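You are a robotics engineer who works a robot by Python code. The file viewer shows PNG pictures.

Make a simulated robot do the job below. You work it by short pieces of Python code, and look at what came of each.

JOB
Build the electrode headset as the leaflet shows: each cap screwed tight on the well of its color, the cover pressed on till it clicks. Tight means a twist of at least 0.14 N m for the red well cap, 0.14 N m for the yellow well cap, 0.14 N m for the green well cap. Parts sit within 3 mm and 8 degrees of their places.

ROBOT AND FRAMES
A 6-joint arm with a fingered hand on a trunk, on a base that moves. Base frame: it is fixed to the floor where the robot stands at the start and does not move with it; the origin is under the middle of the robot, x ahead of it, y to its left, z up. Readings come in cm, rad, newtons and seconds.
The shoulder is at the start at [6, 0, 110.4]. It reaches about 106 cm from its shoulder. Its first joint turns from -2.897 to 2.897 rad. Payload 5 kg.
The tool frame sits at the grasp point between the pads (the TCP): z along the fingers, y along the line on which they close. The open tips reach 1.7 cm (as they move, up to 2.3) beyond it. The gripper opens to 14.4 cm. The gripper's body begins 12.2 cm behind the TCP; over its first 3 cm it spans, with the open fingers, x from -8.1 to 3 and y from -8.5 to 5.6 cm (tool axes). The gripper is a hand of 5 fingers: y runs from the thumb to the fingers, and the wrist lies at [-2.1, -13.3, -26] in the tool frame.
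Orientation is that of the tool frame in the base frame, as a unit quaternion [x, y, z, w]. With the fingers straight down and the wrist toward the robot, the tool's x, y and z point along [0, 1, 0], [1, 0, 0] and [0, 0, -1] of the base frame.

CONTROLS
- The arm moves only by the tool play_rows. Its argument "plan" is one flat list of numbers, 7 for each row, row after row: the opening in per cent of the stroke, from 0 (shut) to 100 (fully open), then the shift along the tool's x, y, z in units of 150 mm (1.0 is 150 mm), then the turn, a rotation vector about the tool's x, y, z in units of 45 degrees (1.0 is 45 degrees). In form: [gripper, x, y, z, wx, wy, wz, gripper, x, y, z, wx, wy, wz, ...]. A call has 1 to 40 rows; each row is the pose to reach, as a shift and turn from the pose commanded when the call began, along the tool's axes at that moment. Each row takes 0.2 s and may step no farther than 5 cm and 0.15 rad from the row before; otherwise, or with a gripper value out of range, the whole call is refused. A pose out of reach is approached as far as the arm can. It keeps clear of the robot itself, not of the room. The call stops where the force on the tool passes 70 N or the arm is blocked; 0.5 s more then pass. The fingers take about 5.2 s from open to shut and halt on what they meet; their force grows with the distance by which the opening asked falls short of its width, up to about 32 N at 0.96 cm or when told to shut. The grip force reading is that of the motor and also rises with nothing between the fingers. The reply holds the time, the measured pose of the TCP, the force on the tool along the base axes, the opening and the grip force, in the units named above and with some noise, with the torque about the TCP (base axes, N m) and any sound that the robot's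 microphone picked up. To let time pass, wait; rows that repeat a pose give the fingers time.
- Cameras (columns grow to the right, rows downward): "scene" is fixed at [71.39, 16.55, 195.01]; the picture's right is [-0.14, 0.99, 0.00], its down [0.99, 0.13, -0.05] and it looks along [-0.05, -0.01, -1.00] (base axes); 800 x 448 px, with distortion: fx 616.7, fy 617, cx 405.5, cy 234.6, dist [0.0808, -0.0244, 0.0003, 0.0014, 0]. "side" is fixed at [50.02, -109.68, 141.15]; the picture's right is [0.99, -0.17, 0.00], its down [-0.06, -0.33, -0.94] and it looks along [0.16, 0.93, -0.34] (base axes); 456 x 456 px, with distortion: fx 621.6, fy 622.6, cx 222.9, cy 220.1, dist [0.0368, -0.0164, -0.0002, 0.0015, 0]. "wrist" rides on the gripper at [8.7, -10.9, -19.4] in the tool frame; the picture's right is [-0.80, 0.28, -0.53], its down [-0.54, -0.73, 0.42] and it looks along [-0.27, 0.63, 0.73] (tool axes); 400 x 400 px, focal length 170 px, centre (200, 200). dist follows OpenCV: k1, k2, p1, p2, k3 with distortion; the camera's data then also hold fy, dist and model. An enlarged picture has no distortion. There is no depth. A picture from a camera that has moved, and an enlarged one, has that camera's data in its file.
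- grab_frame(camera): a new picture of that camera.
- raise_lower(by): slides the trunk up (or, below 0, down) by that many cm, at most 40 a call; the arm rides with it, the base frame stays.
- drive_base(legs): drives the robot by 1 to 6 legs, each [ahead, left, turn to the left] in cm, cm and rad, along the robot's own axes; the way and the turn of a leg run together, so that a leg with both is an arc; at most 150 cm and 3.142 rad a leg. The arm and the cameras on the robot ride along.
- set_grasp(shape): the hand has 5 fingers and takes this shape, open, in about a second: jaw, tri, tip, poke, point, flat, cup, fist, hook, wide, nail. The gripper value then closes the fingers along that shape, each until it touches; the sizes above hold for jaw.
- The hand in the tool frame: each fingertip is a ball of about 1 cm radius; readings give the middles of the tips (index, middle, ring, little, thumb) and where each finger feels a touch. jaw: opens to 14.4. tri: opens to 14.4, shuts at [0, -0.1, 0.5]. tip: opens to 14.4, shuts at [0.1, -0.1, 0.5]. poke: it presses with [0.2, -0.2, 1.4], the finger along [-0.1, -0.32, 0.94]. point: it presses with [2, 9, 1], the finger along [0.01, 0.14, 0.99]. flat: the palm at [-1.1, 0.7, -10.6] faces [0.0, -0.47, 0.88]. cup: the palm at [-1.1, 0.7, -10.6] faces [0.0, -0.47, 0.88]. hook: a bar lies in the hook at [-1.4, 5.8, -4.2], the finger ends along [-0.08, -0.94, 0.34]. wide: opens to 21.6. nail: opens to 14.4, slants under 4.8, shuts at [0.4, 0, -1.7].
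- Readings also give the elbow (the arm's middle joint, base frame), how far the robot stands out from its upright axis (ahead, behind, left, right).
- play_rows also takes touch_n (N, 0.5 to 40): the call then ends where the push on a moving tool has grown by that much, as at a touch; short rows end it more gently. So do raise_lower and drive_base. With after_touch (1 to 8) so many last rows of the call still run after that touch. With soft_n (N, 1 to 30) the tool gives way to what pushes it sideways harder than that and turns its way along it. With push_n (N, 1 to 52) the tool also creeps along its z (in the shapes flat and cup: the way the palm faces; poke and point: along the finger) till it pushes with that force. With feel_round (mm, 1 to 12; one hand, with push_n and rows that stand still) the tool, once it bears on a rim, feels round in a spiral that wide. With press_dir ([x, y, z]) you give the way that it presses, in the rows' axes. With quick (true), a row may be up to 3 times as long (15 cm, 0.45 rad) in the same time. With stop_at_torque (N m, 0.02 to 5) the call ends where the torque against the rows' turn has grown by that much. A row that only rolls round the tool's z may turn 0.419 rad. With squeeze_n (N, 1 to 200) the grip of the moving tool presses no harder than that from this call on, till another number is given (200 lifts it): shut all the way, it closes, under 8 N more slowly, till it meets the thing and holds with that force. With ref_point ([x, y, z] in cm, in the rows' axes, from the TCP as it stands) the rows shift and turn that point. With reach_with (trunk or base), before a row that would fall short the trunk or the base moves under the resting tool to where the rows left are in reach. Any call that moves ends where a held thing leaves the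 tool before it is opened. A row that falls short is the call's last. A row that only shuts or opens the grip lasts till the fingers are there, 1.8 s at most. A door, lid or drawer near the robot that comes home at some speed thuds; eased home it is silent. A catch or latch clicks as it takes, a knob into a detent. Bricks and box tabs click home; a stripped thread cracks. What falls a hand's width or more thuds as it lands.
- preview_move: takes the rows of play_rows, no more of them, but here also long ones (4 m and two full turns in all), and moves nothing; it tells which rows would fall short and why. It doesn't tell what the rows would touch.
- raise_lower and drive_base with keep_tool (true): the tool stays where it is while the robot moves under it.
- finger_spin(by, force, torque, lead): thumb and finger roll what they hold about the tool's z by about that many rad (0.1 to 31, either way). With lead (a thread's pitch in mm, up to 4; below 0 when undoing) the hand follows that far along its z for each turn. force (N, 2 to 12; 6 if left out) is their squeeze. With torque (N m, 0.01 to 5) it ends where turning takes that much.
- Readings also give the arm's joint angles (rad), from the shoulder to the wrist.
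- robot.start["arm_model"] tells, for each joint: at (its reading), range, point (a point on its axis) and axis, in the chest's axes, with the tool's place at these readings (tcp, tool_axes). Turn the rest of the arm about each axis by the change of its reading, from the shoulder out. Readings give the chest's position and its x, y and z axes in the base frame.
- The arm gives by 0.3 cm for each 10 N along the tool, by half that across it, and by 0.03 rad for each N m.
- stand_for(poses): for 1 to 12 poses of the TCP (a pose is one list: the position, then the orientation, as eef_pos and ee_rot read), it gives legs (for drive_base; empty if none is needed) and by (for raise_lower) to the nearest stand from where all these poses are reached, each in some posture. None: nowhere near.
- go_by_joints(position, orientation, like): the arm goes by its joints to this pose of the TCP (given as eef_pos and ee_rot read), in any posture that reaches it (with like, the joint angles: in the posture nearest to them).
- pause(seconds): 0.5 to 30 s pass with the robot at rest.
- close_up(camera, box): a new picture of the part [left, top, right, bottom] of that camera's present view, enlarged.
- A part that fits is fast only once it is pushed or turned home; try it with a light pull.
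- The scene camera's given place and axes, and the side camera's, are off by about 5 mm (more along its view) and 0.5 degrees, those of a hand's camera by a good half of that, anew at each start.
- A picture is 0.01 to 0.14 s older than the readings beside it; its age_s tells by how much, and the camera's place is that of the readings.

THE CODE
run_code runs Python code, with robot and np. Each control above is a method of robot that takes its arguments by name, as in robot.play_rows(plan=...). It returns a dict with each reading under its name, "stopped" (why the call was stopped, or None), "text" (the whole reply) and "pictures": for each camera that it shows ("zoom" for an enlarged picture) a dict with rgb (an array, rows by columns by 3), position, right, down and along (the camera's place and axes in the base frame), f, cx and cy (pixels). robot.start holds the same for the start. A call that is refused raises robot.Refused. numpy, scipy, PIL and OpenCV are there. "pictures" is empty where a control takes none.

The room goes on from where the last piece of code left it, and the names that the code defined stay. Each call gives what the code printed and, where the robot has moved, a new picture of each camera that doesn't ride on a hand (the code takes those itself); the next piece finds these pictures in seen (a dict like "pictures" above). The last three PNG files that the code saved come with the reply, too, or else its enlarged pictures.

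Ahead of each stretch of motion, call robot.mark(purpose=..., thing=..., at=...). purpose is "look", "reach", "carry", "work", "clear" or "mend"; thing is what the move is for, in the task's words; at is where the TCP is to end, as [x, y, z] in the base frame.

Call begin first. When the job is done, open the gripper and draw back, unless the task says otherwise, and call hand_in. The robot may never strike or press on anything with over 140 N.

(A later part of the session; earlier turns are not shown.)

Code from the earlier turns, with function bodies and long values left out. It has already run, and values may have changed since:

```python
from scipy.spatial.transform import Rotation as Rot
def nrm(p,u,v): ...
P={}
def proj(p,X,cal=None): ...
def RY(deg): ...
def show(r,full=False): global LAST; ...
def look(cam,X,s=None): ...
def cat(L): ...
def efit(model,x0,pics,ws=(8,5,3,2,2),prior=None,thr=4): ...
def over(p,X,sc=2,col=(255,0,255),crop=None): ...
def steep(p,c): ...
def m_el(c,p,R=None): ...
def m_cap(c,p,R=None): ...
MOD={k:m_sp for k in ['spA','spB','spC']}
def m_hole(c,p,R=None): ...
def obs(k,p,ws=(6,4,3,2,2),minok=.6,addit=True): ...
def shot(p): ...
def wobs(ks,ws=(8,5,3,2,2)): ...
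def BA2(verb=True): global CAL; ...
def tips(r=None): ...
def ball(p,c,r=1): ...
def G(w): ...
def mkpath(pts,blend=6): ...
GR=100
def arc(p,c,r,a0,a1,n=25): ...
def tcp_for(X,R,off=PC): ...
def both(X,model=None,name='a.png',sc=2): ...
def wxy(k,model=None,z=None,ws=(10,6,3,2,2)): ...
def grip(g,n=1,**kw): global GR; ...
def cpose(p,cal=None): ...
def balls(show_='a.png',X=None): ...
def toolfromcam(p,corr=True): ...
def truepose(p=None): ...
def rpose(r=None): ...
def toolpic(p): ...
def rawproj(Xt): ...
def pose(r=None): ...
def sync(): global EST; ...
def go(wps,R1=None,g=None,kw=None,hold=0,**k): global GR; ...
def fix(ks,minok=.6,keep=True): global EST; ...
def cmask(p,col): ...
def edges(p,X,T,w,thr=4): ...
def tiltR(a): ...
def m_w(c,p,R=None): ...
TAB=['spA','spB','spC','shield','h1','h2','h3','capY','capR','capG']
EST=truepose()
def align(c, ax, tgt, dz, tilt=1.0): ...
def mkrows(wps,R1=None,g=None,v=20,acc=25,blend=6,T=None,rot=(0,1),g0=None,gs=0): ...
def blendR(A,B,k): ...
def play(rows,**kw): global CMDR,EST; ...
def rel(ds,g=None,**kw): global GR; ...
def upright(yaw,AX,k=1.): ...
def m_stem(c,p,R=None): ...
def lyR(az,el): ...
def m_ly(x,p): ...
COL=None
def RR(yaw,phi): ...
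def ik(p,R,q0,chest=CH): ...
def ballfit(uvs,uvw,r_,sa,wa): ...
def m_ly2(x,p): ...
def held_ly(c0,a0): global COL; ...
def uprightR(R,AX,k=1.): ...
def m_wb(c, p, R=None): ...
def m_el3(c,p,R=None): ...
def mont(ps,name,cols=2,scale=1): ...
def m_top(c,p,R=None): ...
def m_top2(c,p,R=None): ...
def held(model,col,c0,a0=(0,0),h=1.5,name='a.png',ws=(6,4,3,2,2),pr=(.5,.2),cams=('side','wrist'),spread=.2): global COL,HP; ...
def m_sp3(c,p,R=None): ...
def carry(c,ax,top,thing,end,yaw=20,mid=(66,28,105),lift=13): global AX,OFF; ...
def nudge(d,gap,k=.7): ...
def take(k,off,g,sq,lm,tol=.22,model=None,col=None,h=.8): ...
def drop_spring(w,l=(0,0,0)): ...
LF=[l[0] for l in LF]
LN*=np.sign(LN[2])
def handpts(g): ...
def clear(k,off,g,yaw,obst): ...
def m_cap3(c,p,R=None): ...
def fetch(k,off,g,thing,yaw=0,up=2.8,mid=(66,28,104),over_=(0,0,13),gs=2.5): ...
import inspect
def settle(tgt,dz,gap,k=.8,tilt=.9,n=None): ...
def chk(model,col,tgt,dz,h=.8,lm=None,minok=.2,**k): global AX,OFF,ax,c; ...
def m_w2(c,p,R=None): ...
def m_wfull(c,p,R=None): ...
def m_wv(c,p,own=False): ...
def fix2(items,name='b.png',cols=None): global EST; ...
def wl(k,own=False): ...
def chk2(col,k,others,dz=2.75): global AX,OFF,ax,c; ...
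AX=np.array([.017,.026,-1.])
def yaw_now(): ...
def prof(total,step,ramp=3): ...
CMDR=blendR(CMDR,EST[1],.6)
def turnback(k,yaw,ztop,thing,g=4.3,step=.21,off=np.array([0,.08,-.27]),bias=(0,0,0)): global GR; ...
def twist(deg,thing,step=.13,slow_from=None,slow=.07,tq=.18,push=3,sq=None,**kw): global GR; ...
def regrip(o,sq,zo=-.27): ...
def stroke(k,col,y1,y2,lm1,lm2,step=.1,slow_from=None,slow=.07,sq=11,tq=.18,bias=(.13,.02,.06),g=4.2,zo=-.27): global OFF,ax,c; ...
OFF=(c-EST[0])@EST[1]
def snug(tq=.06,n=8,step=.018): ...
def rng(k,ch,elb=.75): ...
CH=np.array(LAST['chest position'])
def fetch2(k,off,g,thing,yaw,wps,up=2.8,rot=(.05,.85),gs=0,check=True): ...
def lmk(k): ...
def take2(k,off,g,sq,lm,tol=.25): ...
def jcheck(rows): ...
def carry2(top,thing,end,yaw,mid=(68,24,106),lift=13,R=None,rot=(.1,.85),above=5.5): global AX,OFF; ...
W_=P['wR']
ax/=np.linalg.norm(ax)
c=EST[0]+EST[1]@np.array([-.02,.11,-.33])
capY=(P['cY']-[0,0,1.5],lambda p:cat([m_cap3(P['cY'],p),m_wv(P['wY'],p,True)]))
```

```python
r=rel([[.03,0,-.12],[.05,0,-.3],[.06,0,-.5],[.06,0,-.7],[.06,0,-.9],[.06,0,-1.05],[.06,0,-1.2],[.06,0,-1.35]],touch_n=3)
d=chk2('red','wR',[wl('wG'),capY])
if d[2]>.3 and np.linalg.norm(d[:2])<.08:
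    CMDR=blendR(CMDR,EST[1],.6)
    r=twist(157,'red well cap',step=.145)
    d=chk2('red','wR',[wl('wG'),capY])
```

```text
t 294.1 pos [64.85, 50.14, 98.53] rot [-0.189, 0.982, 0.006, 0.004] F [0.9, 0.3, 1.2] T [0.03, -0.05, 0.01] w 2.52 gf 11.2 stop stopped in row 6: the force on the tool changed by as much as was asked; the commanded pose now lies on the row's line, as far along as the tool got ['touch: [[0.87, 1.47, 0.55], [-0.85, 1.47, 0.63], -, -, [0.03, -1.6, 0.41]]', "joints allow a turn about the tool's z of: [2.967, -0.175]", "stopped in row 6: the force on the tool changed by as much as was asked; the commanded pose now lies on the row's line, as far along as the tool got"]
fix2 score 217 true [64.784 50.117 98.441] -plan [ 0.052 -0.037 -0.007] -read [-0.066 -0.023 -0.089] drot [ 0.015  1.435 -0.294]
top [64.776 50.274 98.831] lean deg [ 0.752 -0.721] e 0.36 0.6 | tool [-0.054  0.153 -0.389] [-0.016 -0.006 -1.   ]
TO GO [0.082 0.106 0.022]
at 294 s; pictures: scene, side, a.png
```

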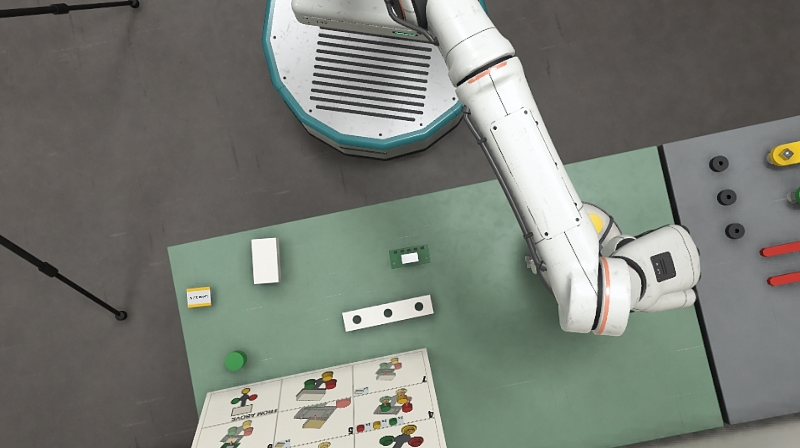

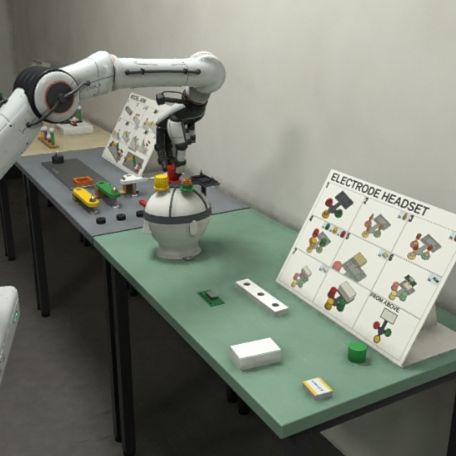

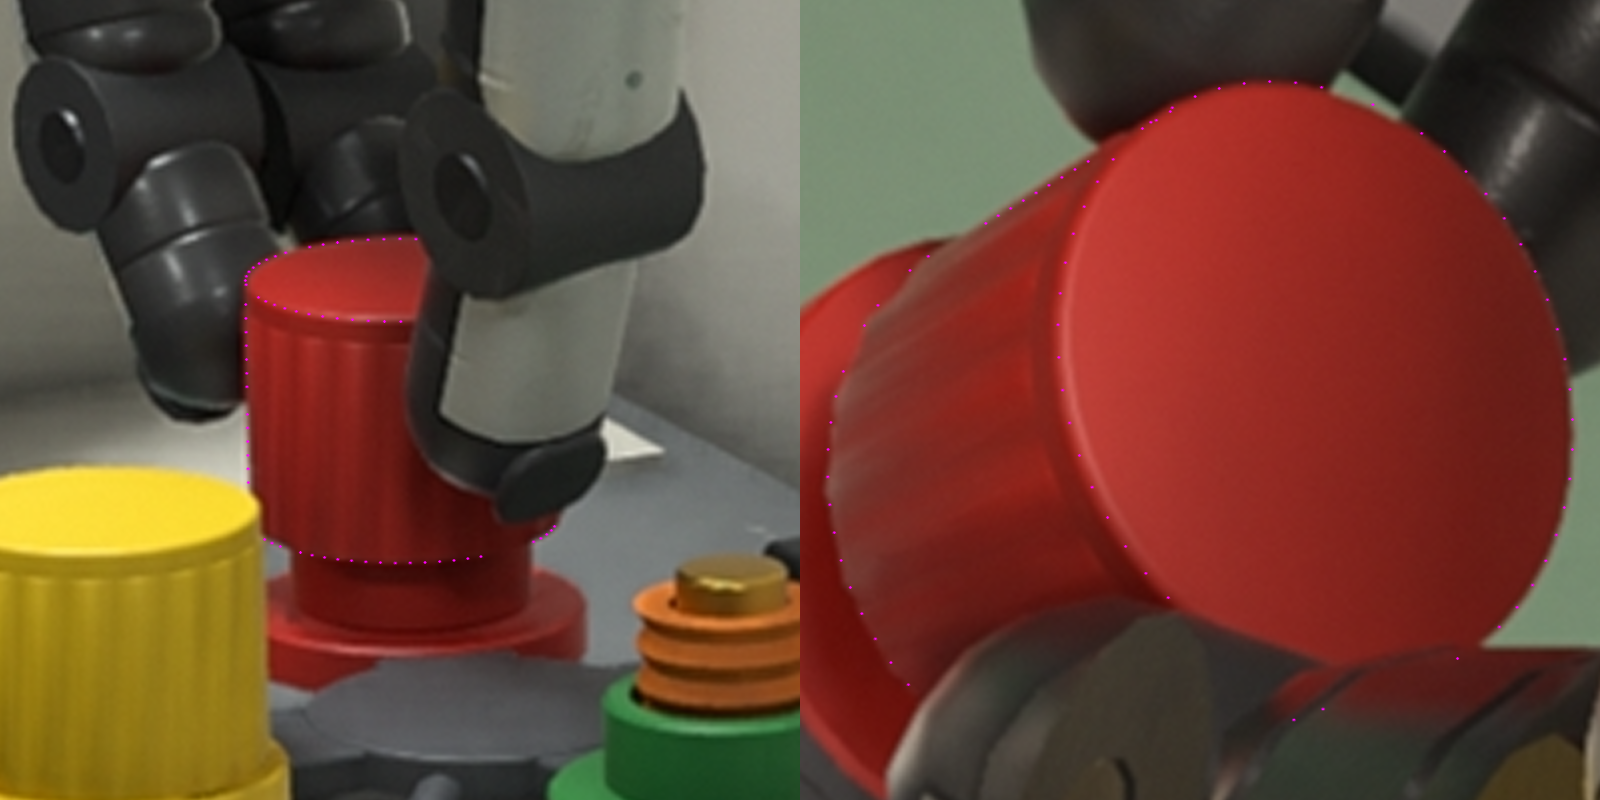

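```python
s=np.r_[d[:2]*.9,0]
r=rel([s*.5+[0,0,.04],s+[0,0,.03],s+[0,0,-.08],s+[0,0,-.22],s+[0,0,-.38],s+[0,0,-.52],s+[0,0,-.66],s+[0,0,-.8]],touch_n=3)
d=chk2('red','wR',[wl('wG'),capY])
if d[2]>.3 and np.linalg.norm(d[:2])<.08:
    CMDR=blendR(CMDR,EST[1],.6)
    r=twist(157,'red well cap',step=.145)
    d=chk2('red','wR',[wl('wG'),capY])
```

```text
t 295.7 pos [65.03, 50.21, 98.17] rot [-0.189, 0.982, 0.006, 0.003] F [-1.4, 0.8, -2.0] T [0.01, -0.01, 0.01] w 2.48 gf 10.1 stop stopped in row 6: the force on the tool changed by as much as was asked; the commanded pose now lies on the row's line, as far along as the tool got ['touch: [[0.74, 1.61, 0.48], [-0.87, 1.62, 0.62], -, -, [0.03, -1.52, 0.38]]', "joints allow a turn about the tool's z of: [2.967, -0.175]", "stopped in row 6: the force on the tool changed by as much as was asked; the commanded pose now lies on the row's line, as far along as the tool got"]
fix2 score 218 true [64.867 50.242 98.113] -plan [-0.01  -0.054 -0.023] -read [-0.163  0.032 -0.057] drot [-0.838 -0.055  0.033]
top [64.819 50.432 98.466] lean deg [ 0.958 -0.302] e 0.32 0.59 | tool [-0.03   0.198 -0.351] [-0.021 -0.001 -1.   ]
TO GO [ 0.049 -0.032  0.388]
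t 300.2 pos [64.95, 50.33, 97.94] rot [0.925, 0.38, 0.002, 0.006] F [-2.1, 3.6, 3.4] T [0.07, 0.0, 0.03] w 2.39 gf 10.8 stop None ['touch: [[0.83, 1.46, 0.45], [-0.89, 1.38, 0.62], -, -, [-0.02, -1.79, 0.47]]', "joints allow a turn about the tool's z of: [0.175, -2.967]"]
21 rows; yaw 111.79257164033876 -> -45.29231991865691 tips [[1.28, 2.09, 0.47], [-1.22, 2.16, 0.53], [-3.54, -0.58, -9.3], [-5.4, -0.72, -10.0], [-0.05, -2.6, 0.47]]
fix2 score 57 true [64.984 50.208 97.608] -plan [-0.008 -0.138 -0.41 ] -read [ 0.034 -0.122 -0.332] drot [-5.237 33.147 26.52 ]
top [65.055 50.187 97.971] lean deg [ 4.219 -0.89 ] e 0.46 0.44 | tool [ 0.023  0.063 -0.365] [ 0.012  0.057 -0.998]
TO GO [-0.03   0.185  0.875]
at 300 s; pictures: scene, side, a.png
```

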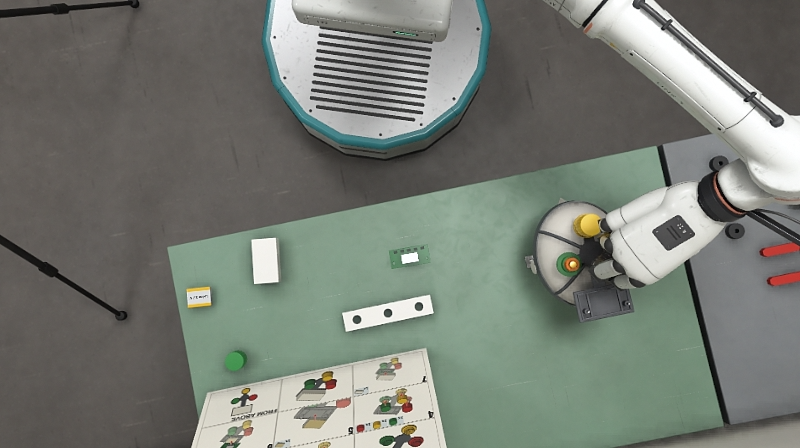

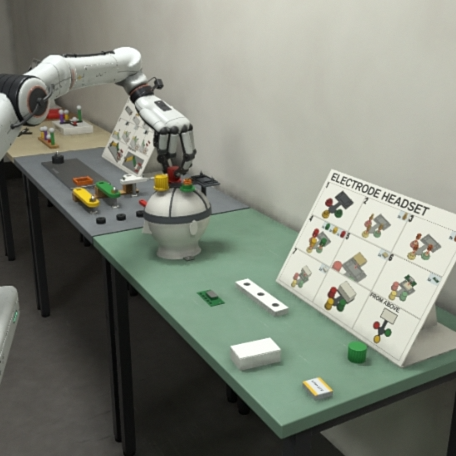

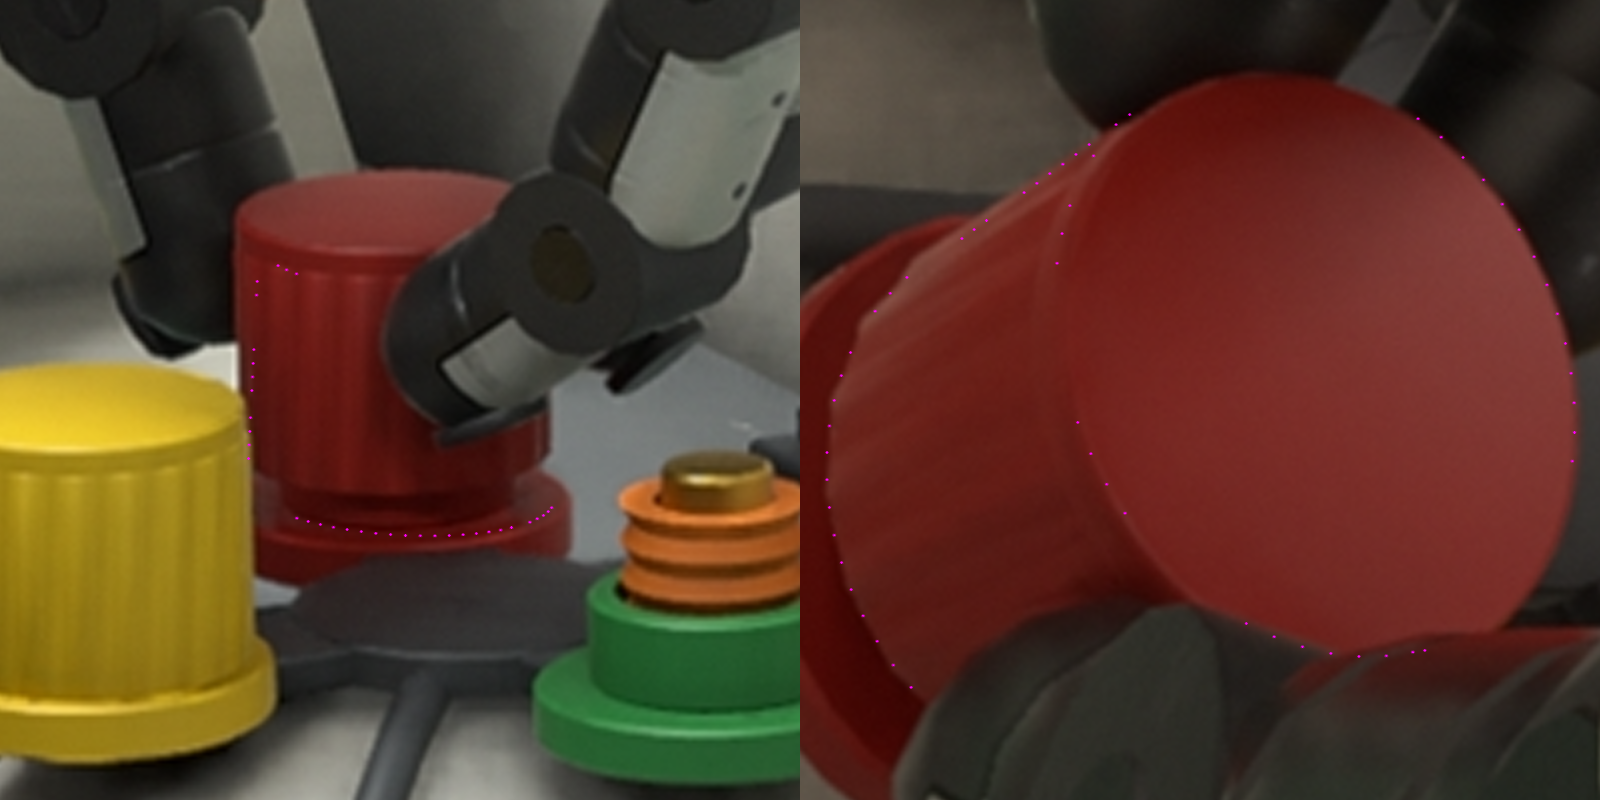

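```python
src=inspect.getsource(fix2).replace("SH[key]=x; sc=0","SH[key]=x; sc=-.7*np.sum((x/SHN)**2)").replace("1.0*y/SHN]","np.tile(.6*y/SHN,8)]")
exec(src)
def capz(k,col,z0):
    global COL
    p=look('side',np.r_[P[k][:2],z0-1.5]); COL=col; best=None
    m=lambda x,p:m_cap3(np.r_[P[k][0]+x[0],P[k][1],x[1]],p)
    try:
        for dz in (0,-.1,.1):
            x,e,ok=efit(m,np.array([0,z0+dz]),[p],ws=(4,3,2,2),prior=np.array([.05,.3]),thr=2.5)
            X,T=m(x,p); E,n,o=edges(p,X,T,2,2.5); sc=np.sum(o*np.exp(-.5*(np.sum((proj(p,X)-E)*n,1)/.5)**2))
            if best is None or sc>best[0]: best=(sc,x)
    finally: COL=None
    print('cap side fit',best[1],round(best[0])); return best[1][1],p
def fixcap(k,col,z0,extra=()):
    global c,ax,OFF
    z,p=capz(k,col,z0); c=np.r_[P[k][:2],z]; ax=np.array([0,0,1.]); cc=c.copy()
    fix2([(cc-[0,0,1.8],lambda p:cat([m_cap3(cc,p),m_wv(P[k],p,True)]))]+list(extra),name=None); OFF=(c-EST[0])@EST[1]; print('cap in tool',OFF)
    q=look('wrist',cc-[0,0,1.8]); mont([over(a,m_cap3(cc,a)[0],3,crop=600) for a in (p,q)],'a.png',2); return OFF
sync(); fixcap('wR','red',98.38)
```

```text
cap side fit [-0.015 98.379] 47
fix2 score 78 true [64.853 50.373 97.962] -plan [-0.139  0.027 -0.055] -read [-0.097  0.043  0.022] drot [-1.099  1.603  0.788]
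cap in tool [ 0.006 -0.046 -0.417]
at 300 s; pictures: a.png
```

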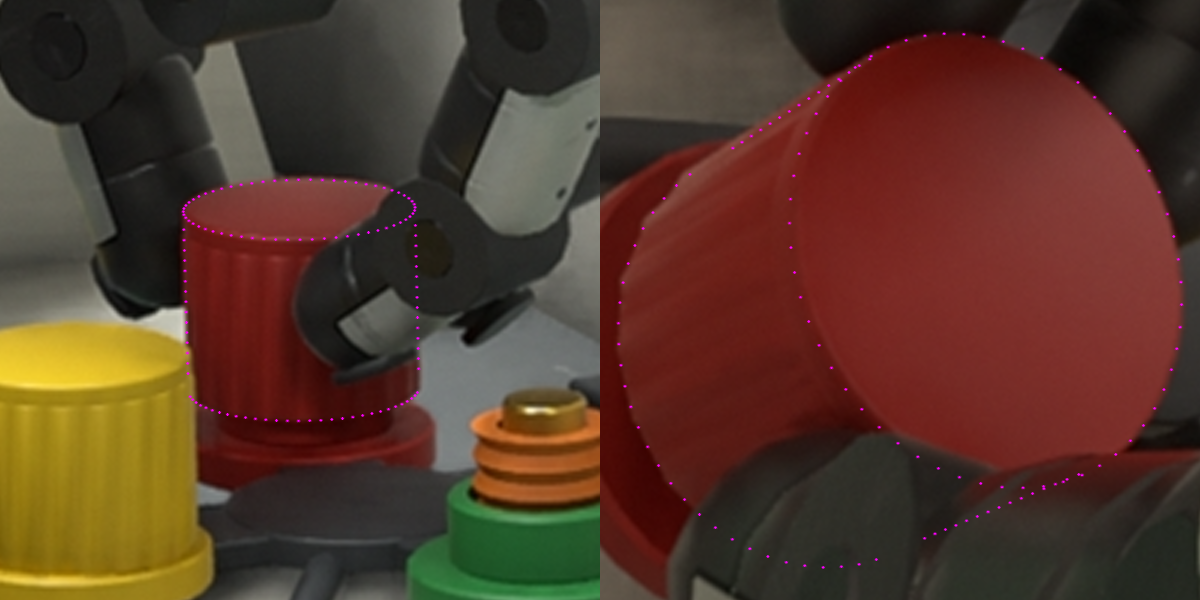

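```python
def stroke(k,col,y1,y2,step=.145,slow_from=None,slow=.07,sq=11,tq=.2,bias=(.08,.0,.1),g=4.15,zo=-.25):
    thing=col+' well cap'; z0=c[2]
    turnback(k,y1,z0,thing,g=g,bias=np.array(bias),off=np.array([0,.08,zo]))
    o=fixcap(k,col,z0)
    if LAST['stopped'] is None and np.linalg.norm(o[:2]-[0,.08])<.45 and -.7<o[2]<.1 and abs(c[2]-z0)<.03:
        robot.mark(purpose='work',thing=thing,at=EST[0].tolist()); regrip(o,sq,zo)
        r=twist(y1-y2,thing,step=step,slow_from=slow_from,slow=slow,sq=sq,tq=tq)
        fixcap(k,col,z0-.09); return r['stopped'] is None and z0-c[2]>.06
    print('NOT GRIPPED',o); return False
for i in range(2):
    if not stroke('wR','red',116,-46): break
```

```text
d [-0.039  0.152  0.368] tilt [0.012 0.003 0.   ]
t 305.9 pos [65.02, 50.33, 98.01] rot [-0.223, 0.975, 0.0, 0.001] F [-0.6, 0.5, -0.3] T [0.02, 0.03, -0.02] w 4.2 gf 0.1 stop None ["joints allow a turn about the tool's z of: [2.967, -0.175]"]
cap side fit [-0.016 98.379] 53
fix2 score 81 true [64.884 50.371 98.068] -plan [ 0.069 -0.155 -0.262] -read [-0.136  0.041  0.058] drot [ 2.23  -3.05   1.067]
cap in tool [ 0.034  0.067 -0.311]
t 307.4 pos [65.01, 50.32, 97.98] rot [-0.226, 0.974, -0.001, -0.002] F [0.2, -0.2, -0.4] T [0.0, 0.01, -0.06] w 2.5 gf 11.4 stop None ['mean force: [-0.26, 0.22, 0.23]', 'touch: [[1.0, 1.49, 0.59], [-0.74, 1.61, 0.66], -, -, [-0.1, -1.69, 0.46]]', "joints allow a turn about the tool's z of: [2.967, -0.175]"]
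t 312.3 pos [64.91, 50.36, 97.98] rot [0.928, 0.372, 0.005, 0.002] F [-1.5, 2.7, 3.9] T [0.05, -0.01, 0.01] w 2.25 gf 11.4 stop None ['touch: [[0.85, 1.44, 0.66], [-0.77, 1.46, 0.55], -, -, [-0.25, -1.7, 0.45]]', "joints allow a turn about the tool's z of: [0.175, -2.967]"]
22 rows; yaw 115.82704981096963 -> -46.26171232032023 tips [[1.14, 2.07, 0.66], [-1.28, 2.29, 0.54], [-3.56, -0.53, -9.28], [-5.17, -0.86, -9.94], [-0.12, -2.58, 0.56]]
cap side fit [-0.015 98.289] 48
fix2 score 79 true [64.828 50.468 97.855] -plan [-0.128  0.124 -0.004] -read [-0.082  0.108 -0.125] drot [-0.219  2.8    0.759]
cap in tool [-0.039  0.037 -0.434]
d [-0.003  0.045  0.4  ] tilt [ 0.006 -0.006  0.   ]
t 318.2 pos [65.14, 50.18, 97.96] rot [-0.229, 0.973, 0.002, -0.001] F [0.6, 0.5, 0.1] T [-0.03, -0.01, -0.02] w 4.14 gf 0.0 stop None ["joints allow a turn about the tool's z of: [2.967, -0.175]"]
cap side fit [-0.011 98.295] 52
fix2 score 85 true [64.917 50.239 98.085] -plan [ 0.092 -0.274 -0.17 ] -read [-0.223  0.059  0.125] drot [-1.032 -2.541  0.651]
cap in tool [ 0.006  0.2   -0.209]
t 319.7 pos [65.02, 50.28, 98.03] rot [-0.229, 0.973, 0.002, -0.002] F [-2.0, 2.2, 0.3] T [0.04, 0.02, 0.0] w 2.82 gf 11.2 stop None ['mean force: [-0.64, 1.29, 0.44]', 'touch: [[0.9, 1.61, 0.57], [-1.01, 1.51, 0.55], -, -, [0.17, -1.71, 0.37]]', "joints allow a turn about the tool's z of: [2.967, -0.175]"]
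t 324.7 pos [65.02, 50.22, 97.87] rot [0.927, 0.376, 0.001, 0.003] F [-1.5, 2.2, 2.9] T [0.08, 0.05, 0.03] w 2.87 gf 11.6 stop None ['touch: [[0.84, 1.43, 0.5], [-1.04, 1.28, 0.42], -, -, [0.08, -1.82, 0.42]]', "joints allow a turn about the tool's z of: [0.175, -2.967]"]
22 rows; yaw 116.52510515543086 -> -45.786790398925085 tips [[1.26, 2.02, 0.44], [-1.24, 2.14, 0.51], [-3.58, -0.59, -9.32], [-5.29, -0.69, -9.96], [-0.07, -2.66, 0.22]]
cap side fit [-0.015 98.196] 44
fix2 score 81 true [64.868 50.368 97.808] -plan [-0.169  0.081 -0.031] -read [-0.152  0.148 -0.062] drot [-0.128 -0.167  0.86 ]
cap in tool [-0.    -0.063 -0.388]
at 325 s; pictures: scene, side, a.png
```

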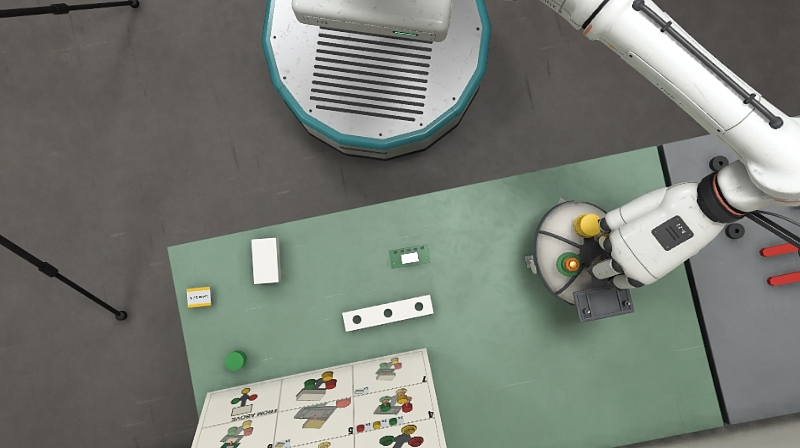

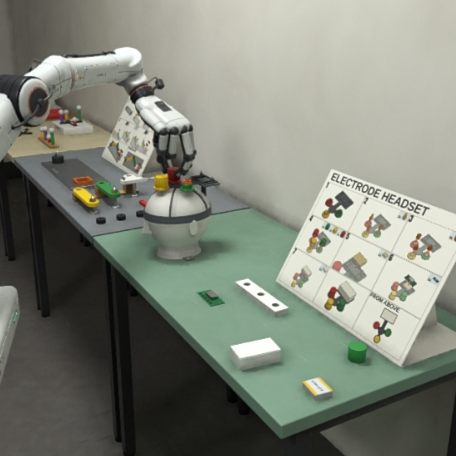

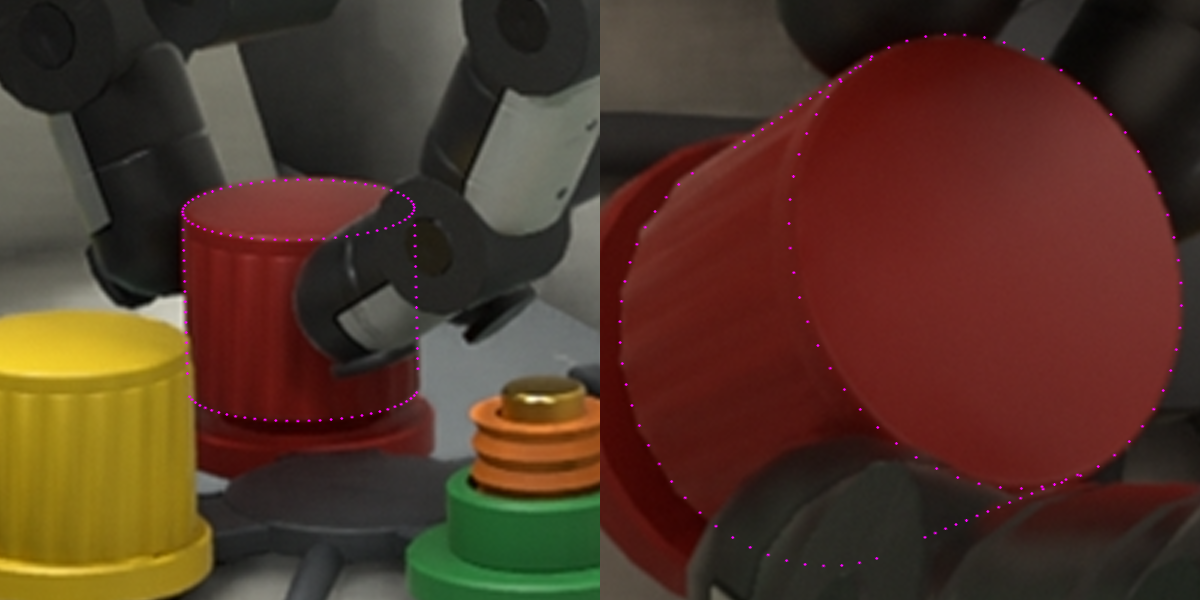

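```python
for i in range(3):
    if not stroke('wR','red',116,-46,bias=(.04,.05,.1)): break
```

```text
d [-0.084  0.187  0.325] tilt [0.007 0.    0.   ]
t 330.4 pos [64.87, 50.23, 98.22] rot [-0.223, 0.975, 0.001, 0.0] F [0.2, -0.4, 0.7] T [0.01, 0.0, 0.03] w 4.26 gf 0.0 stop None ["joints allow a turn about the tool's z of: [2.967, -0.175]"]
cap side fit [-0.014 98.203] 50
fix2 score 87 true [64.749 50.384 98.162] -plan [-0.035 -0.171  0.03 ] -read [-0.121  0.154 -0.058] drot [ 4.198 -2.401 -0.603]
cap in tool [-0.079 -0.004 -0.041]
t 332.5 pos [64.98, 50.25, 97.98] rot [-0.226, 0.974, 0.001, -0.001] F [1.6, -2.5, 1.1] T [0.0, -0.02, 0.03] w 3.05 gf 10.9 stop None ['touch: [[0.75, 1.6, 0.45], [-0.82, 1.61, 0.49], -, -, [0.08, -1.6, 0.26]]', "joints allow a turn about the tool's z of: [2.967, -0.175]"]
t 337.3 pos [64.68, 50.51, 97.77] rot [0.927, 0.376, 0.002, 0.002] F [-2.7, -1.9, 3.9] T [0.0, -0.04, 0.03] w 3.05 gf 10.9 stop None ['touch: [[0.84, 1.57, 0.46], [-0.91, 1.63, 0.31], -, -, [-0.01, -1.59, 0.35]]', "joints allow a turn about the tool's z of: [0.175, -2.967]"]
22 rows; yaw 115.7321735856139 -> -45.84681977757907 tips [[1.21, 2.34, 0.52], [-1.24, 2.38, 0.37], [-3.49, -0.61, -9.29], [-5.21, -0.78, -9.98], [0.07, -2.42, 0.38]]
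cap side fit [-0.01  98.121] 41
fix2 score 79 true [64.716 50.558 97.654] -plan [-0.028  0.069 -0.057] -read [ 0.036  0.048 -0.116] drot [ 0.064  0.4   -0.808]
cap in tool [-0.023  0.179 -0.466]
d [ 0.05  -0.065  0.434] tilt [ 0.005 -0.002  0.   ]
t 343.1 pos [65.1, 50.32, 97.97] rot [-0.225, 0.974, 0.0, -0.003] F [0.9, -0.2, 0.2] T [0.01, 0.02, 0.01] w 4.31 gf 0.0 stop None ["joints allow a turn about the tool's z of: [2.967, -0.175]"]
cap side fit [-0.012 98.12 ] 50
fix2 score 79 true [64.883 50.395 97.913] -plan [ 0.116 -0.099 -0.174] -read [-0.217  0.075 -0.057] drot [ 2.996 -3.343 -0.099]
cap in tool [ 0.046  0.045 -0.206]
t 344.8 pos [65.08, 50.3, 97.94] rot [-0.224, 0.975, 0.0, -0.003] F [-0.4, 0.2, 0.0] T [0.04, 0.0, -0.02] w 2.89 gf 8.7 stop None ['mean force: [-0.02, 0.28, 0.3]', 'touch: [[1.12, 1.5, 0.61], [-0.75, 1.57, 0.5], -, -, [-0.02, -1.73, 0.37]]', "joints allow a turn about the tool's z of: [2.967, -0.175]"]
t 349.6 pos [64.91, 50.42, 97.78] rot [0.927, 0.375, 0.003, 0.0] F [-2.0, -1.0, 2.8] T [-0.02, 0.03, 0.04] w 2.76 gf 11.1 stop None ['touch: [[0.85, 1.37, 0.5], [-0.72, 1.57, 0.48], -, -, [-0.23, -1.62, 0.42]]', "joints allow a turn about the tool's z of: [0.175, -2.967]"]
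22 rows; yaw 116.00958849759039 -> -45.95139859502383 tips [[1.18, 2.1, 0.47], [-1.22, 2.16, 0.5], [-3.54, -0.55, -9.29], [-5.18, -0.78, -9.99], [-0.08, -2.58, 0.41]]
cap side fit [-0.008 98.036] 35
fix2 score 86 true [64.824 50.487 97.792] -plan [-0.115  0.095  0.005] -read [-0.086  0.067  0.012] drot [-0.911  0.478 -0.62 ]
cap in tool [-0.05   0.051 -0.243]
d [-0.047  0.02   0.177] tilt [ 0.003 -0.005  0.   ]
t 355.3 pos [64.92, 50.39, 97.75] rot [-0.224, 0.975, 0.001, -0.002] F [-0.2, 0.1, 1.1] T [0.01, -0.01, -0.04] w 4.19 gf 0.1 stop None ["joints allow a turn about the tool's z of: [2.967, -0.175]"]
cap side fit [-0.008 98.043] 42
fix2 score 82 true [64.817 50.315 97.751] -plan [ 0.04  -0.192 -0.219] -read [-0.103 -0.075  0.001] drot [ 2.99  -4.59  -0.043]
cap in tool [-0.049  0.088 -0.292]
t 356.8 pos [64.88, 50.42, 97.73] rot [-0.223, 0.975, 0.001, -0.003] F [-0.3, 0.5, 1.0] T [0.04, 0.0, 0.01] w 2.58 gf 8.2 stop None ['mean force: [-0.22, 0.37, 0.34]', 'touch: [[0.75, 1.58, 0.61], [-0.78, 1.5, 0.58], -, -, [0.17, -1.69, 0.41]]', "joints allow a turn about the tool's z of: [2.967, -0.175]"]
t 361.7 pos [64.91, 50.32, 97.51] rot [0.927, 0.374, 0.003, 0.001] F [0.2, -1.1, 3.5] T [0.04, -0.06, 0.03] w 2.74 gf 10.9 stop None ['touch: [[0.69, 1.53, 0.48], [-0.91, 1.53, 0.51], -, -, [0.12, -1.73, 0.41]]', "joints allow a turn about the tool's z of: [0.175, -2.967]"]
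22 rows; yaw 115.87586723015923 -> -46.04977987231509 tips [[1.2, 2.12, 0.61], [-1.2, 2.24, 0.47], [-3.56, -0.66, -9.32], [-5.31, -0.8, -10.02], [-0.16, -2.57, 0.42]]
cap side fit [-0.008 97.937] 35
fix2 score 93 true [64.867 50.487 97.497] -plan [-0.141  0.117 -0.009] -read [-0.043  0.167 -0.013] drot [-0.794 -1.255 -0.601]
cap in tool [-0.08   0.023 -0.44 ]
at 362 s; pictures: scene, side, a.png
```

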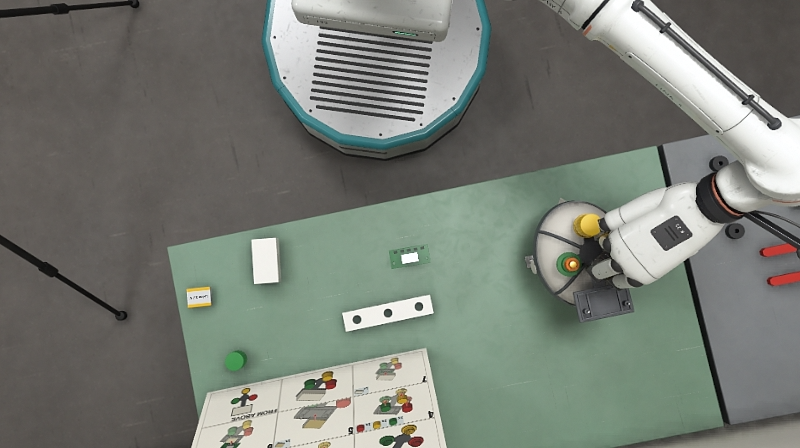

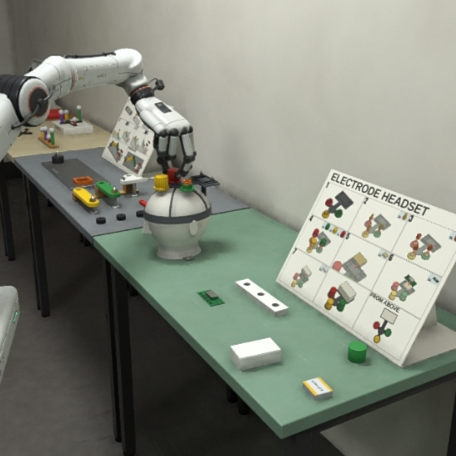

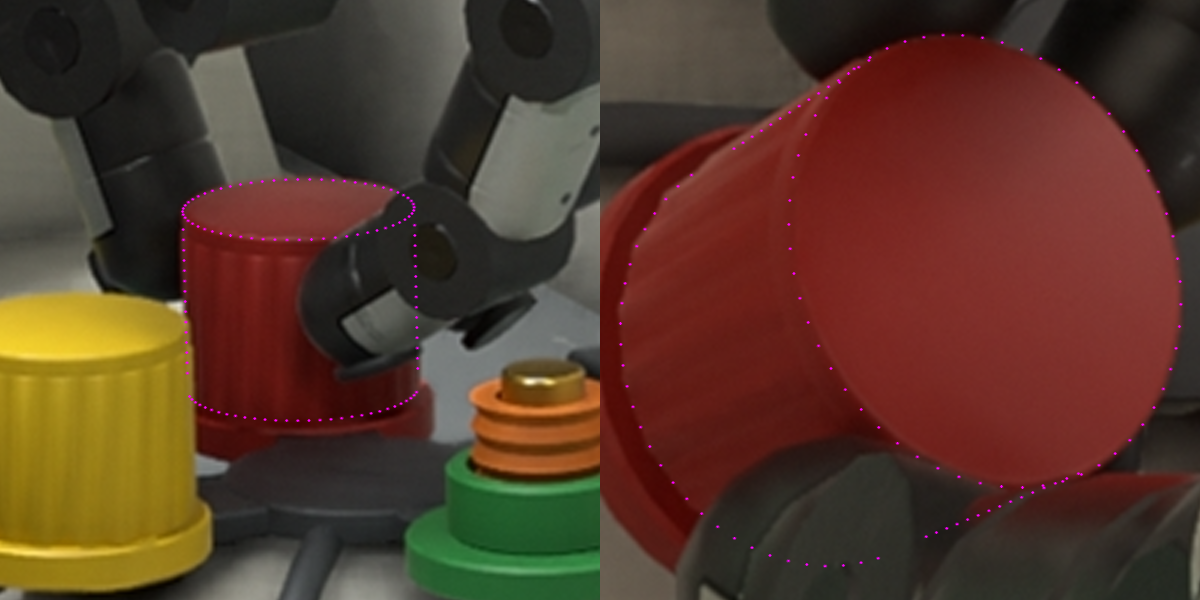

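```python
stroke('wR','red',116,-46,step=.14,slow_from=105,slow=.05,tq=.23,sq=12,bias=(.04,.05,.1))
```

```text
d [-0.057  0.019  0.395] tilt [ 0.006 -0.005  0.   ]
t 366.6 pos [64.82, 50.45, 97.61] rot [-0.224, 0.975, 0.002, -0.004] F [-0.7, 0.4, 0.7] T [0.03, 0.01, -0.03] w 4.31 gf 0.0 stop None ["joints allow a turn about the tool's z of: [2.967, -0.175]"]
cap side fit [-0.021 97.936] 34
fix2 score 84 true [64.765 50.365 97.622] -plan [-0.045 -0.141 -0.27 ] -read [-0.055 -0.085  0.012] drot [ 2.785 -4.927 -0.773]
cap in tool [-0.073  0.022 -0.314]
t 368.1 pos [64.94, 50.24, 97.54] rot [-0.224, 0.975, 0.002, -0.006] F [-0.8, -2.6, 0.7] T [0.02, 0.01, -0.03] w 2.58 gf 11.9 stop None ['mean force: [0.03, -0.3, 0.19]', 'touch: [[0.87, 1.41, 0.5], [-0.79, 1.51, 0.49], -, -, [0.02, -1.7, 0.38]]', "joints allow a turn about the tool's z of: [2.967, -0.175]"]
t 373.2 pos [64.92, 50.43, 97.54] rot [0.76, 0.65, 0.003, -0.001] F [-1.0, 1.5, -0.2] T [0.02, -0.01, 0.2] w 2.5 gf 12.5 stop stopped in row 20: the torque grew by the amount asked; the commanded pose is now the measured one ['touch: [[0.85, 1.44, 0.52], [-0.87, 1.52, 0.46], -, -, [-0.09, -1.74, 0.46]]', "joints allow a turn about the tool's z of: [0.698, -2.443]", 'stopped in row 20: the torque grew by the amount asked; the commanded pose is now the measured one']
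32 rows; yaw 115.83413184197357 -> -8.917408691458544 tips [[1.36, 2.06, 0.58], [-1.18, 2.26, 0.56], [-3.6, -0.59, -9.3], [-5.28, -0.72, -9.96], [-0.18, -2.51, 0.4]]
cap side fit [ 0.077 97.832] 40
fix2 score 77 true [64.787 50.56  97.348] -plan [-0.197  0.025 -0.126] -read [-0.133  0.13  -0.192] drot [-0.823 -4.159 -0.778]
cap in tool [-0.135  0.06  -0.485]
at 373 s; pictures: scene, side, a.png
```

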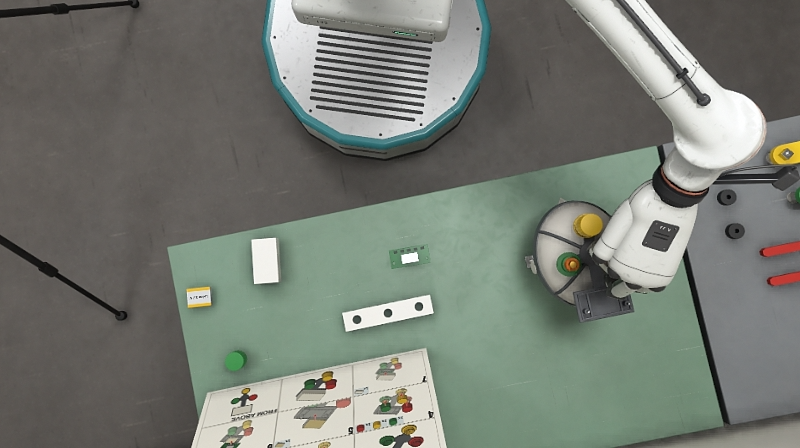

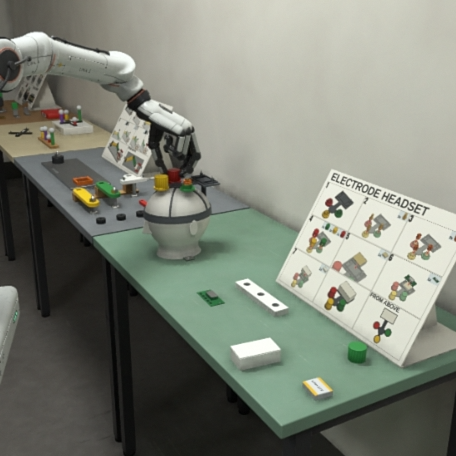

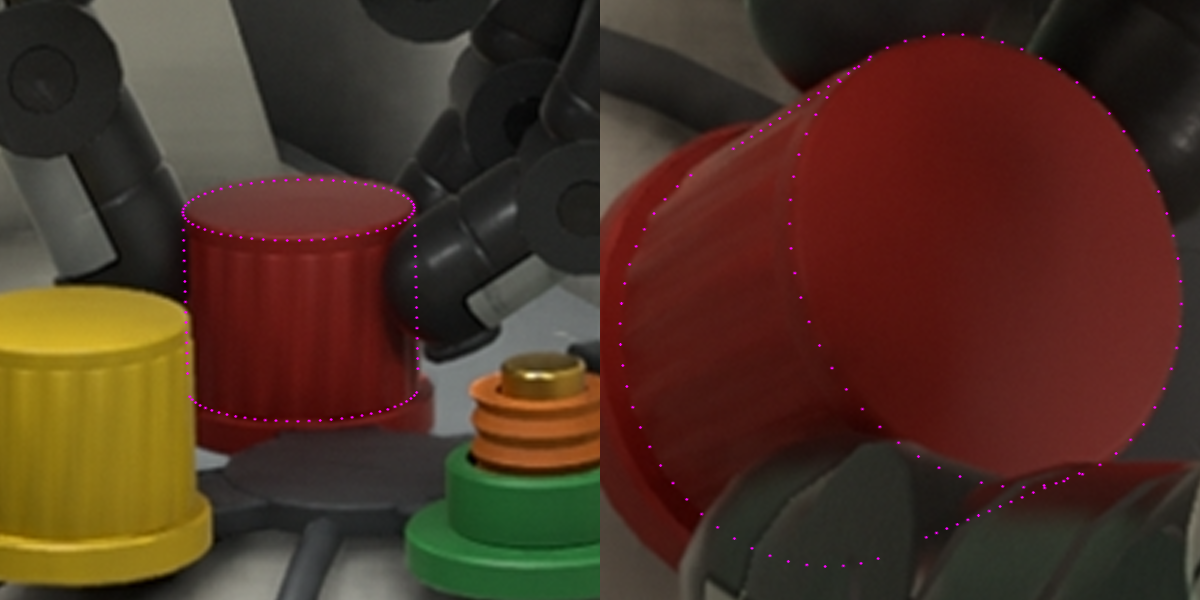

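```python
P['cR']=np.r_[P['wR'][:2],97.86]
def leafclear(rows,g):
    H=handpts(g)+[([2,7.5,-7],1.5),([2,3,-12],2),([8.7,-10.9,-19.4],3)]; m=99
    for r_ in rows:
        p=EST[0]+CMDR@r_[1:4]*15; R=CMDR@Rot.from_rotvec(r_[4:]*np.pi/4).as_matrix()
        m=min(m,min((p+R@np.array(v)-LF[1])@LN-r for v,r in H))
    return m
off=np.array([0,.1,-.2]); t=tcp_for(P['capG'],RY(-48),off); p0=EST[0].copy()
wps=lambda t:[p0+[0,0,8],(68,26,106),t+[-3,0,14]]
rows=mkrows([np.array(w,float) for w in wps(t)]+[t+[0,0,2.7]],RY(-48),G(4.8),v=24,acc=28,blend=10,rot=(.1,.8)); o=jcheck(rows); lc=leafclear(rows,4.8); print(lc)
assert lc>1.5 and o['q6min']>.3
robot.mark(purpose='clear',thing='red well cap',at=(p0+[0,0,6]).tolist())
rel([[0,0,0]],G(4.3))
fetch2('capG',off,4.8,'green well cap',-48,wps,up=2.7,rot=(.1,.8),gs=3)
fix2([lmk('capG')],name=None); print('in tool',(P['capG']-EST[0])@EST[1])
both(P['capG']-[0,0,.5],lambda p:MOD['capG'](P['capG'],p));
```

```text
{'n': 23, 'q6min': np.float64(0.89), 'elbmin': np.float64(1.17), 'step': array([0.08, 0.09, 0.  , 0.1 , 0.02, 0.05, 0.06]), 'err': np.float64(0.0)}
3.254868691144946
t 374.7 pos [64.91, 50.42, 97.5] rot [0.763, 0.647, 0.004, 0.0] F [0.5, 0.2, -0.4] T [-0.03, 0.0, -0.02] w 4.31 gf 0.0 stop None ['mean force: [-0.05, 0.43, 0.05]', "joints allow a turn about the tool's z of: [0.698, -2.443]"]
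('capG', 'side', [-0.01, 0.0], 0.23, 0.98, True) ('capG', 'scene', [0.0, 0.0], 0.36, 1.0, True)
t 380.3 pos [92.66, -12.3, 81.57] rot [0.934, 0.358, 0.002, 0.0] F [0.0, 0.3, -0.5] T [-0.02, -0.03, 0.03] w 4.8 gf 0.1 stop None ["joints allow a turn about the tool's z of: [0.698, -0.524]"]
fix2 score 71 true [ 92.663 -12.106  81.564] -plan [-0.305  0.115  0.147] -read [ 0.003  0.194 -0.006] drot [-0.51   3.685  0.706]
in tool [0.149 0.391 2.647]
at 380 s; pictures: scene, side, a.png
```

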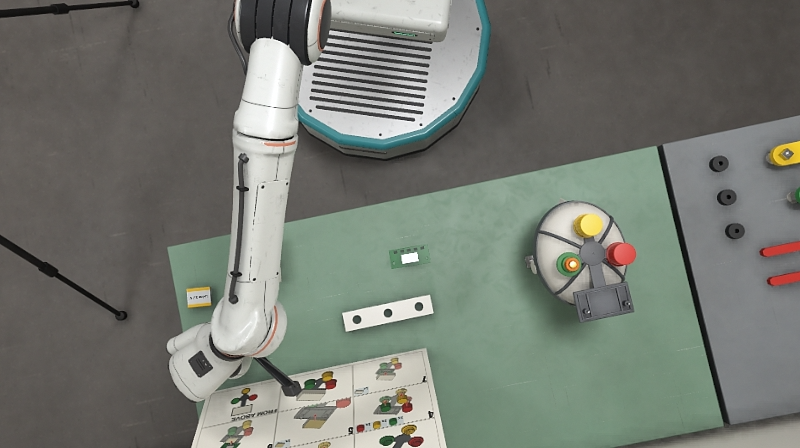

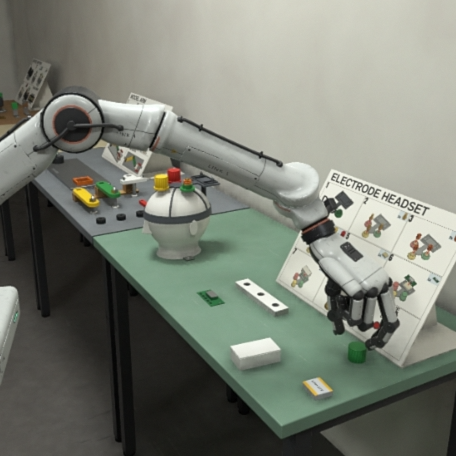

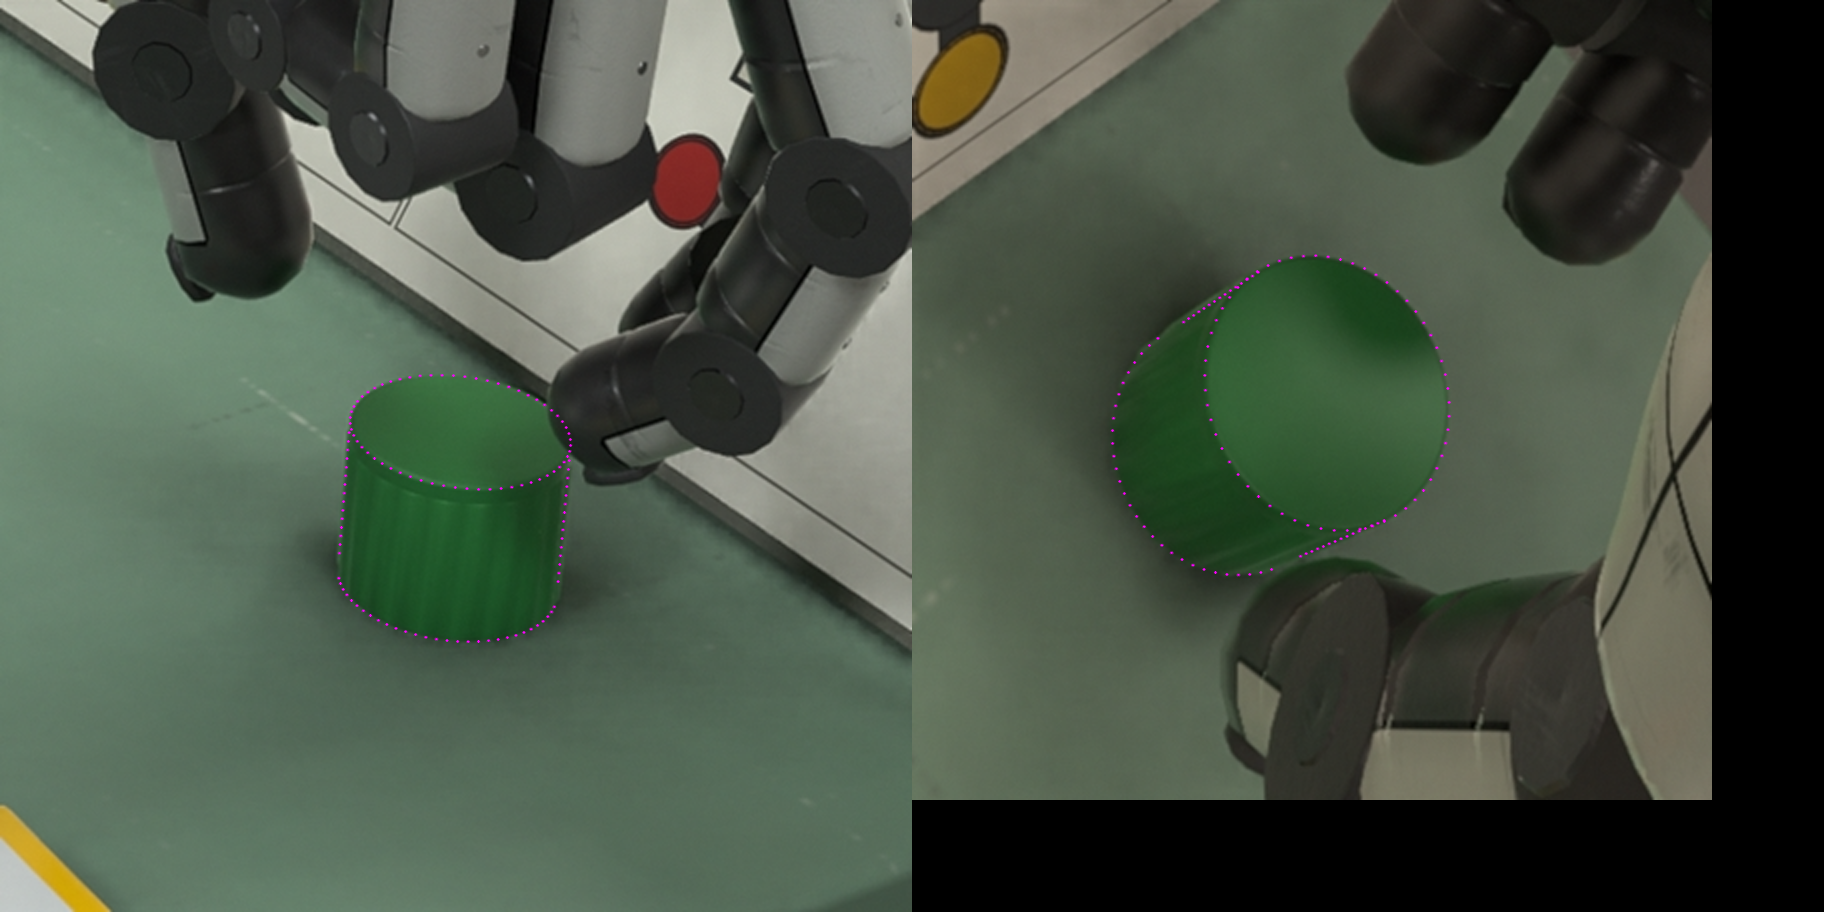

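```python
p=look('side',P['capG']-[0,0,.5])
def intool(p,u,v,xt):
    o,R=cpose(p); dd=R@np.r_[nrm(p,u,v),1]; o=(o-EST[0])@EST[1]; dd=dd@EST[1]; return o+dd*(xt-o[0])/dd[0]
print('DIP',intool(p,716/2,398/2,-2.3),intool(p,716/2,398/2,-2.6),'edge',intool(p,724/2,455/2,-2.3),'PIP',intool(p,836/2,207/2,-2.5),'ball',intool(p,612/2,405/2,-1.27),LAST['fingertips'])
if take2('capG',np.array([0,.1,-.2]),4.8,11,['capG']):
    fix2([lmk('capG')],name=None); c,ax=held(m_cap3,'green',P['capG'],h=1.3)
```

```text
DIP [-2.3    5.518 -1.021] [-2.6    5.639 -1.208] edge [-2.3    5.73  -0.121] PIP [-2.5    7.134 -4.922] ball [-1.27   3.461  0.353] [[1.34, 3.37, 0.61], [-1.17, 3.46, 0.6], [-3.55, -1.01, -7.94], [-5.29, -1.17, -8.71], [-0.11, -3.55, 0.39]]
t 382.1 pos [92.96, -12.5, 78.69] rot [0.934, 0.358, 0.0, 0.001] F [-0.1, 0.0, 0.2] T [0.03, 0.05, 0.0] w 4.8 gf 0.1 stop None ["joints allow a turn about the tool's z of: [0.698, -0.524]"]
fix2 score 66 true [ 92.866 -12.188  78.638] -plan [-0.026  0.004 -0.079] -read [-0.094  0.312 -0.052] drot [ 3.516  1.078 -1.167]
err [ 0.054  0.092 -0.079] [[1.34, 3.37, 0.61], [-1.17, 3.46, 0.6], [-3.55, -1.01, -7.94], [-5.29, -1.17, -8.71], [-0.11, -3.55, 0.39]]
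t 383.8 pos [92.96, -12.48, 78.7] rot [0.934, 0.358, 0.001, 0.0] F [-0.3, 0.5, 0.8] T [-0.03, 0.0, 0.0] w 2.61 gf 8.5 stop None ['mean force: [0.03, -0.11, 0.22]', 'touch: [[0.64, 1.74, 0.57], [-0.98, 1.41, 0.65], -, -, [0.21, -1.64, 0.4]]', "joints allow a turn about the tool's z of: [0.698, -0.524]"]
[[1.17, 2.29, 0.67], [-1.32, 2.21, 0.63], [-3.51, -0.99, -8.52], [-5.08, -0.97, -9.46], [0.05, -2.51, 0.32]]
fix2 score 41 true [ 92.891 -12.236  78.668] -plan [ 0.025 -0.048  0.03 ] -read [-0.069  0.244 -0.032] drot [ 0.055  3.267 -1.588]
top [ 92.972 -12.274  78.978] lean deg [-0.096 -1.106] e 0.25 0.47 | tool [ 0.035  0.083 -0.31 ] [-0.015  0.012 -1.   ]
at 384 s; pictures: scene, side, a.png
```

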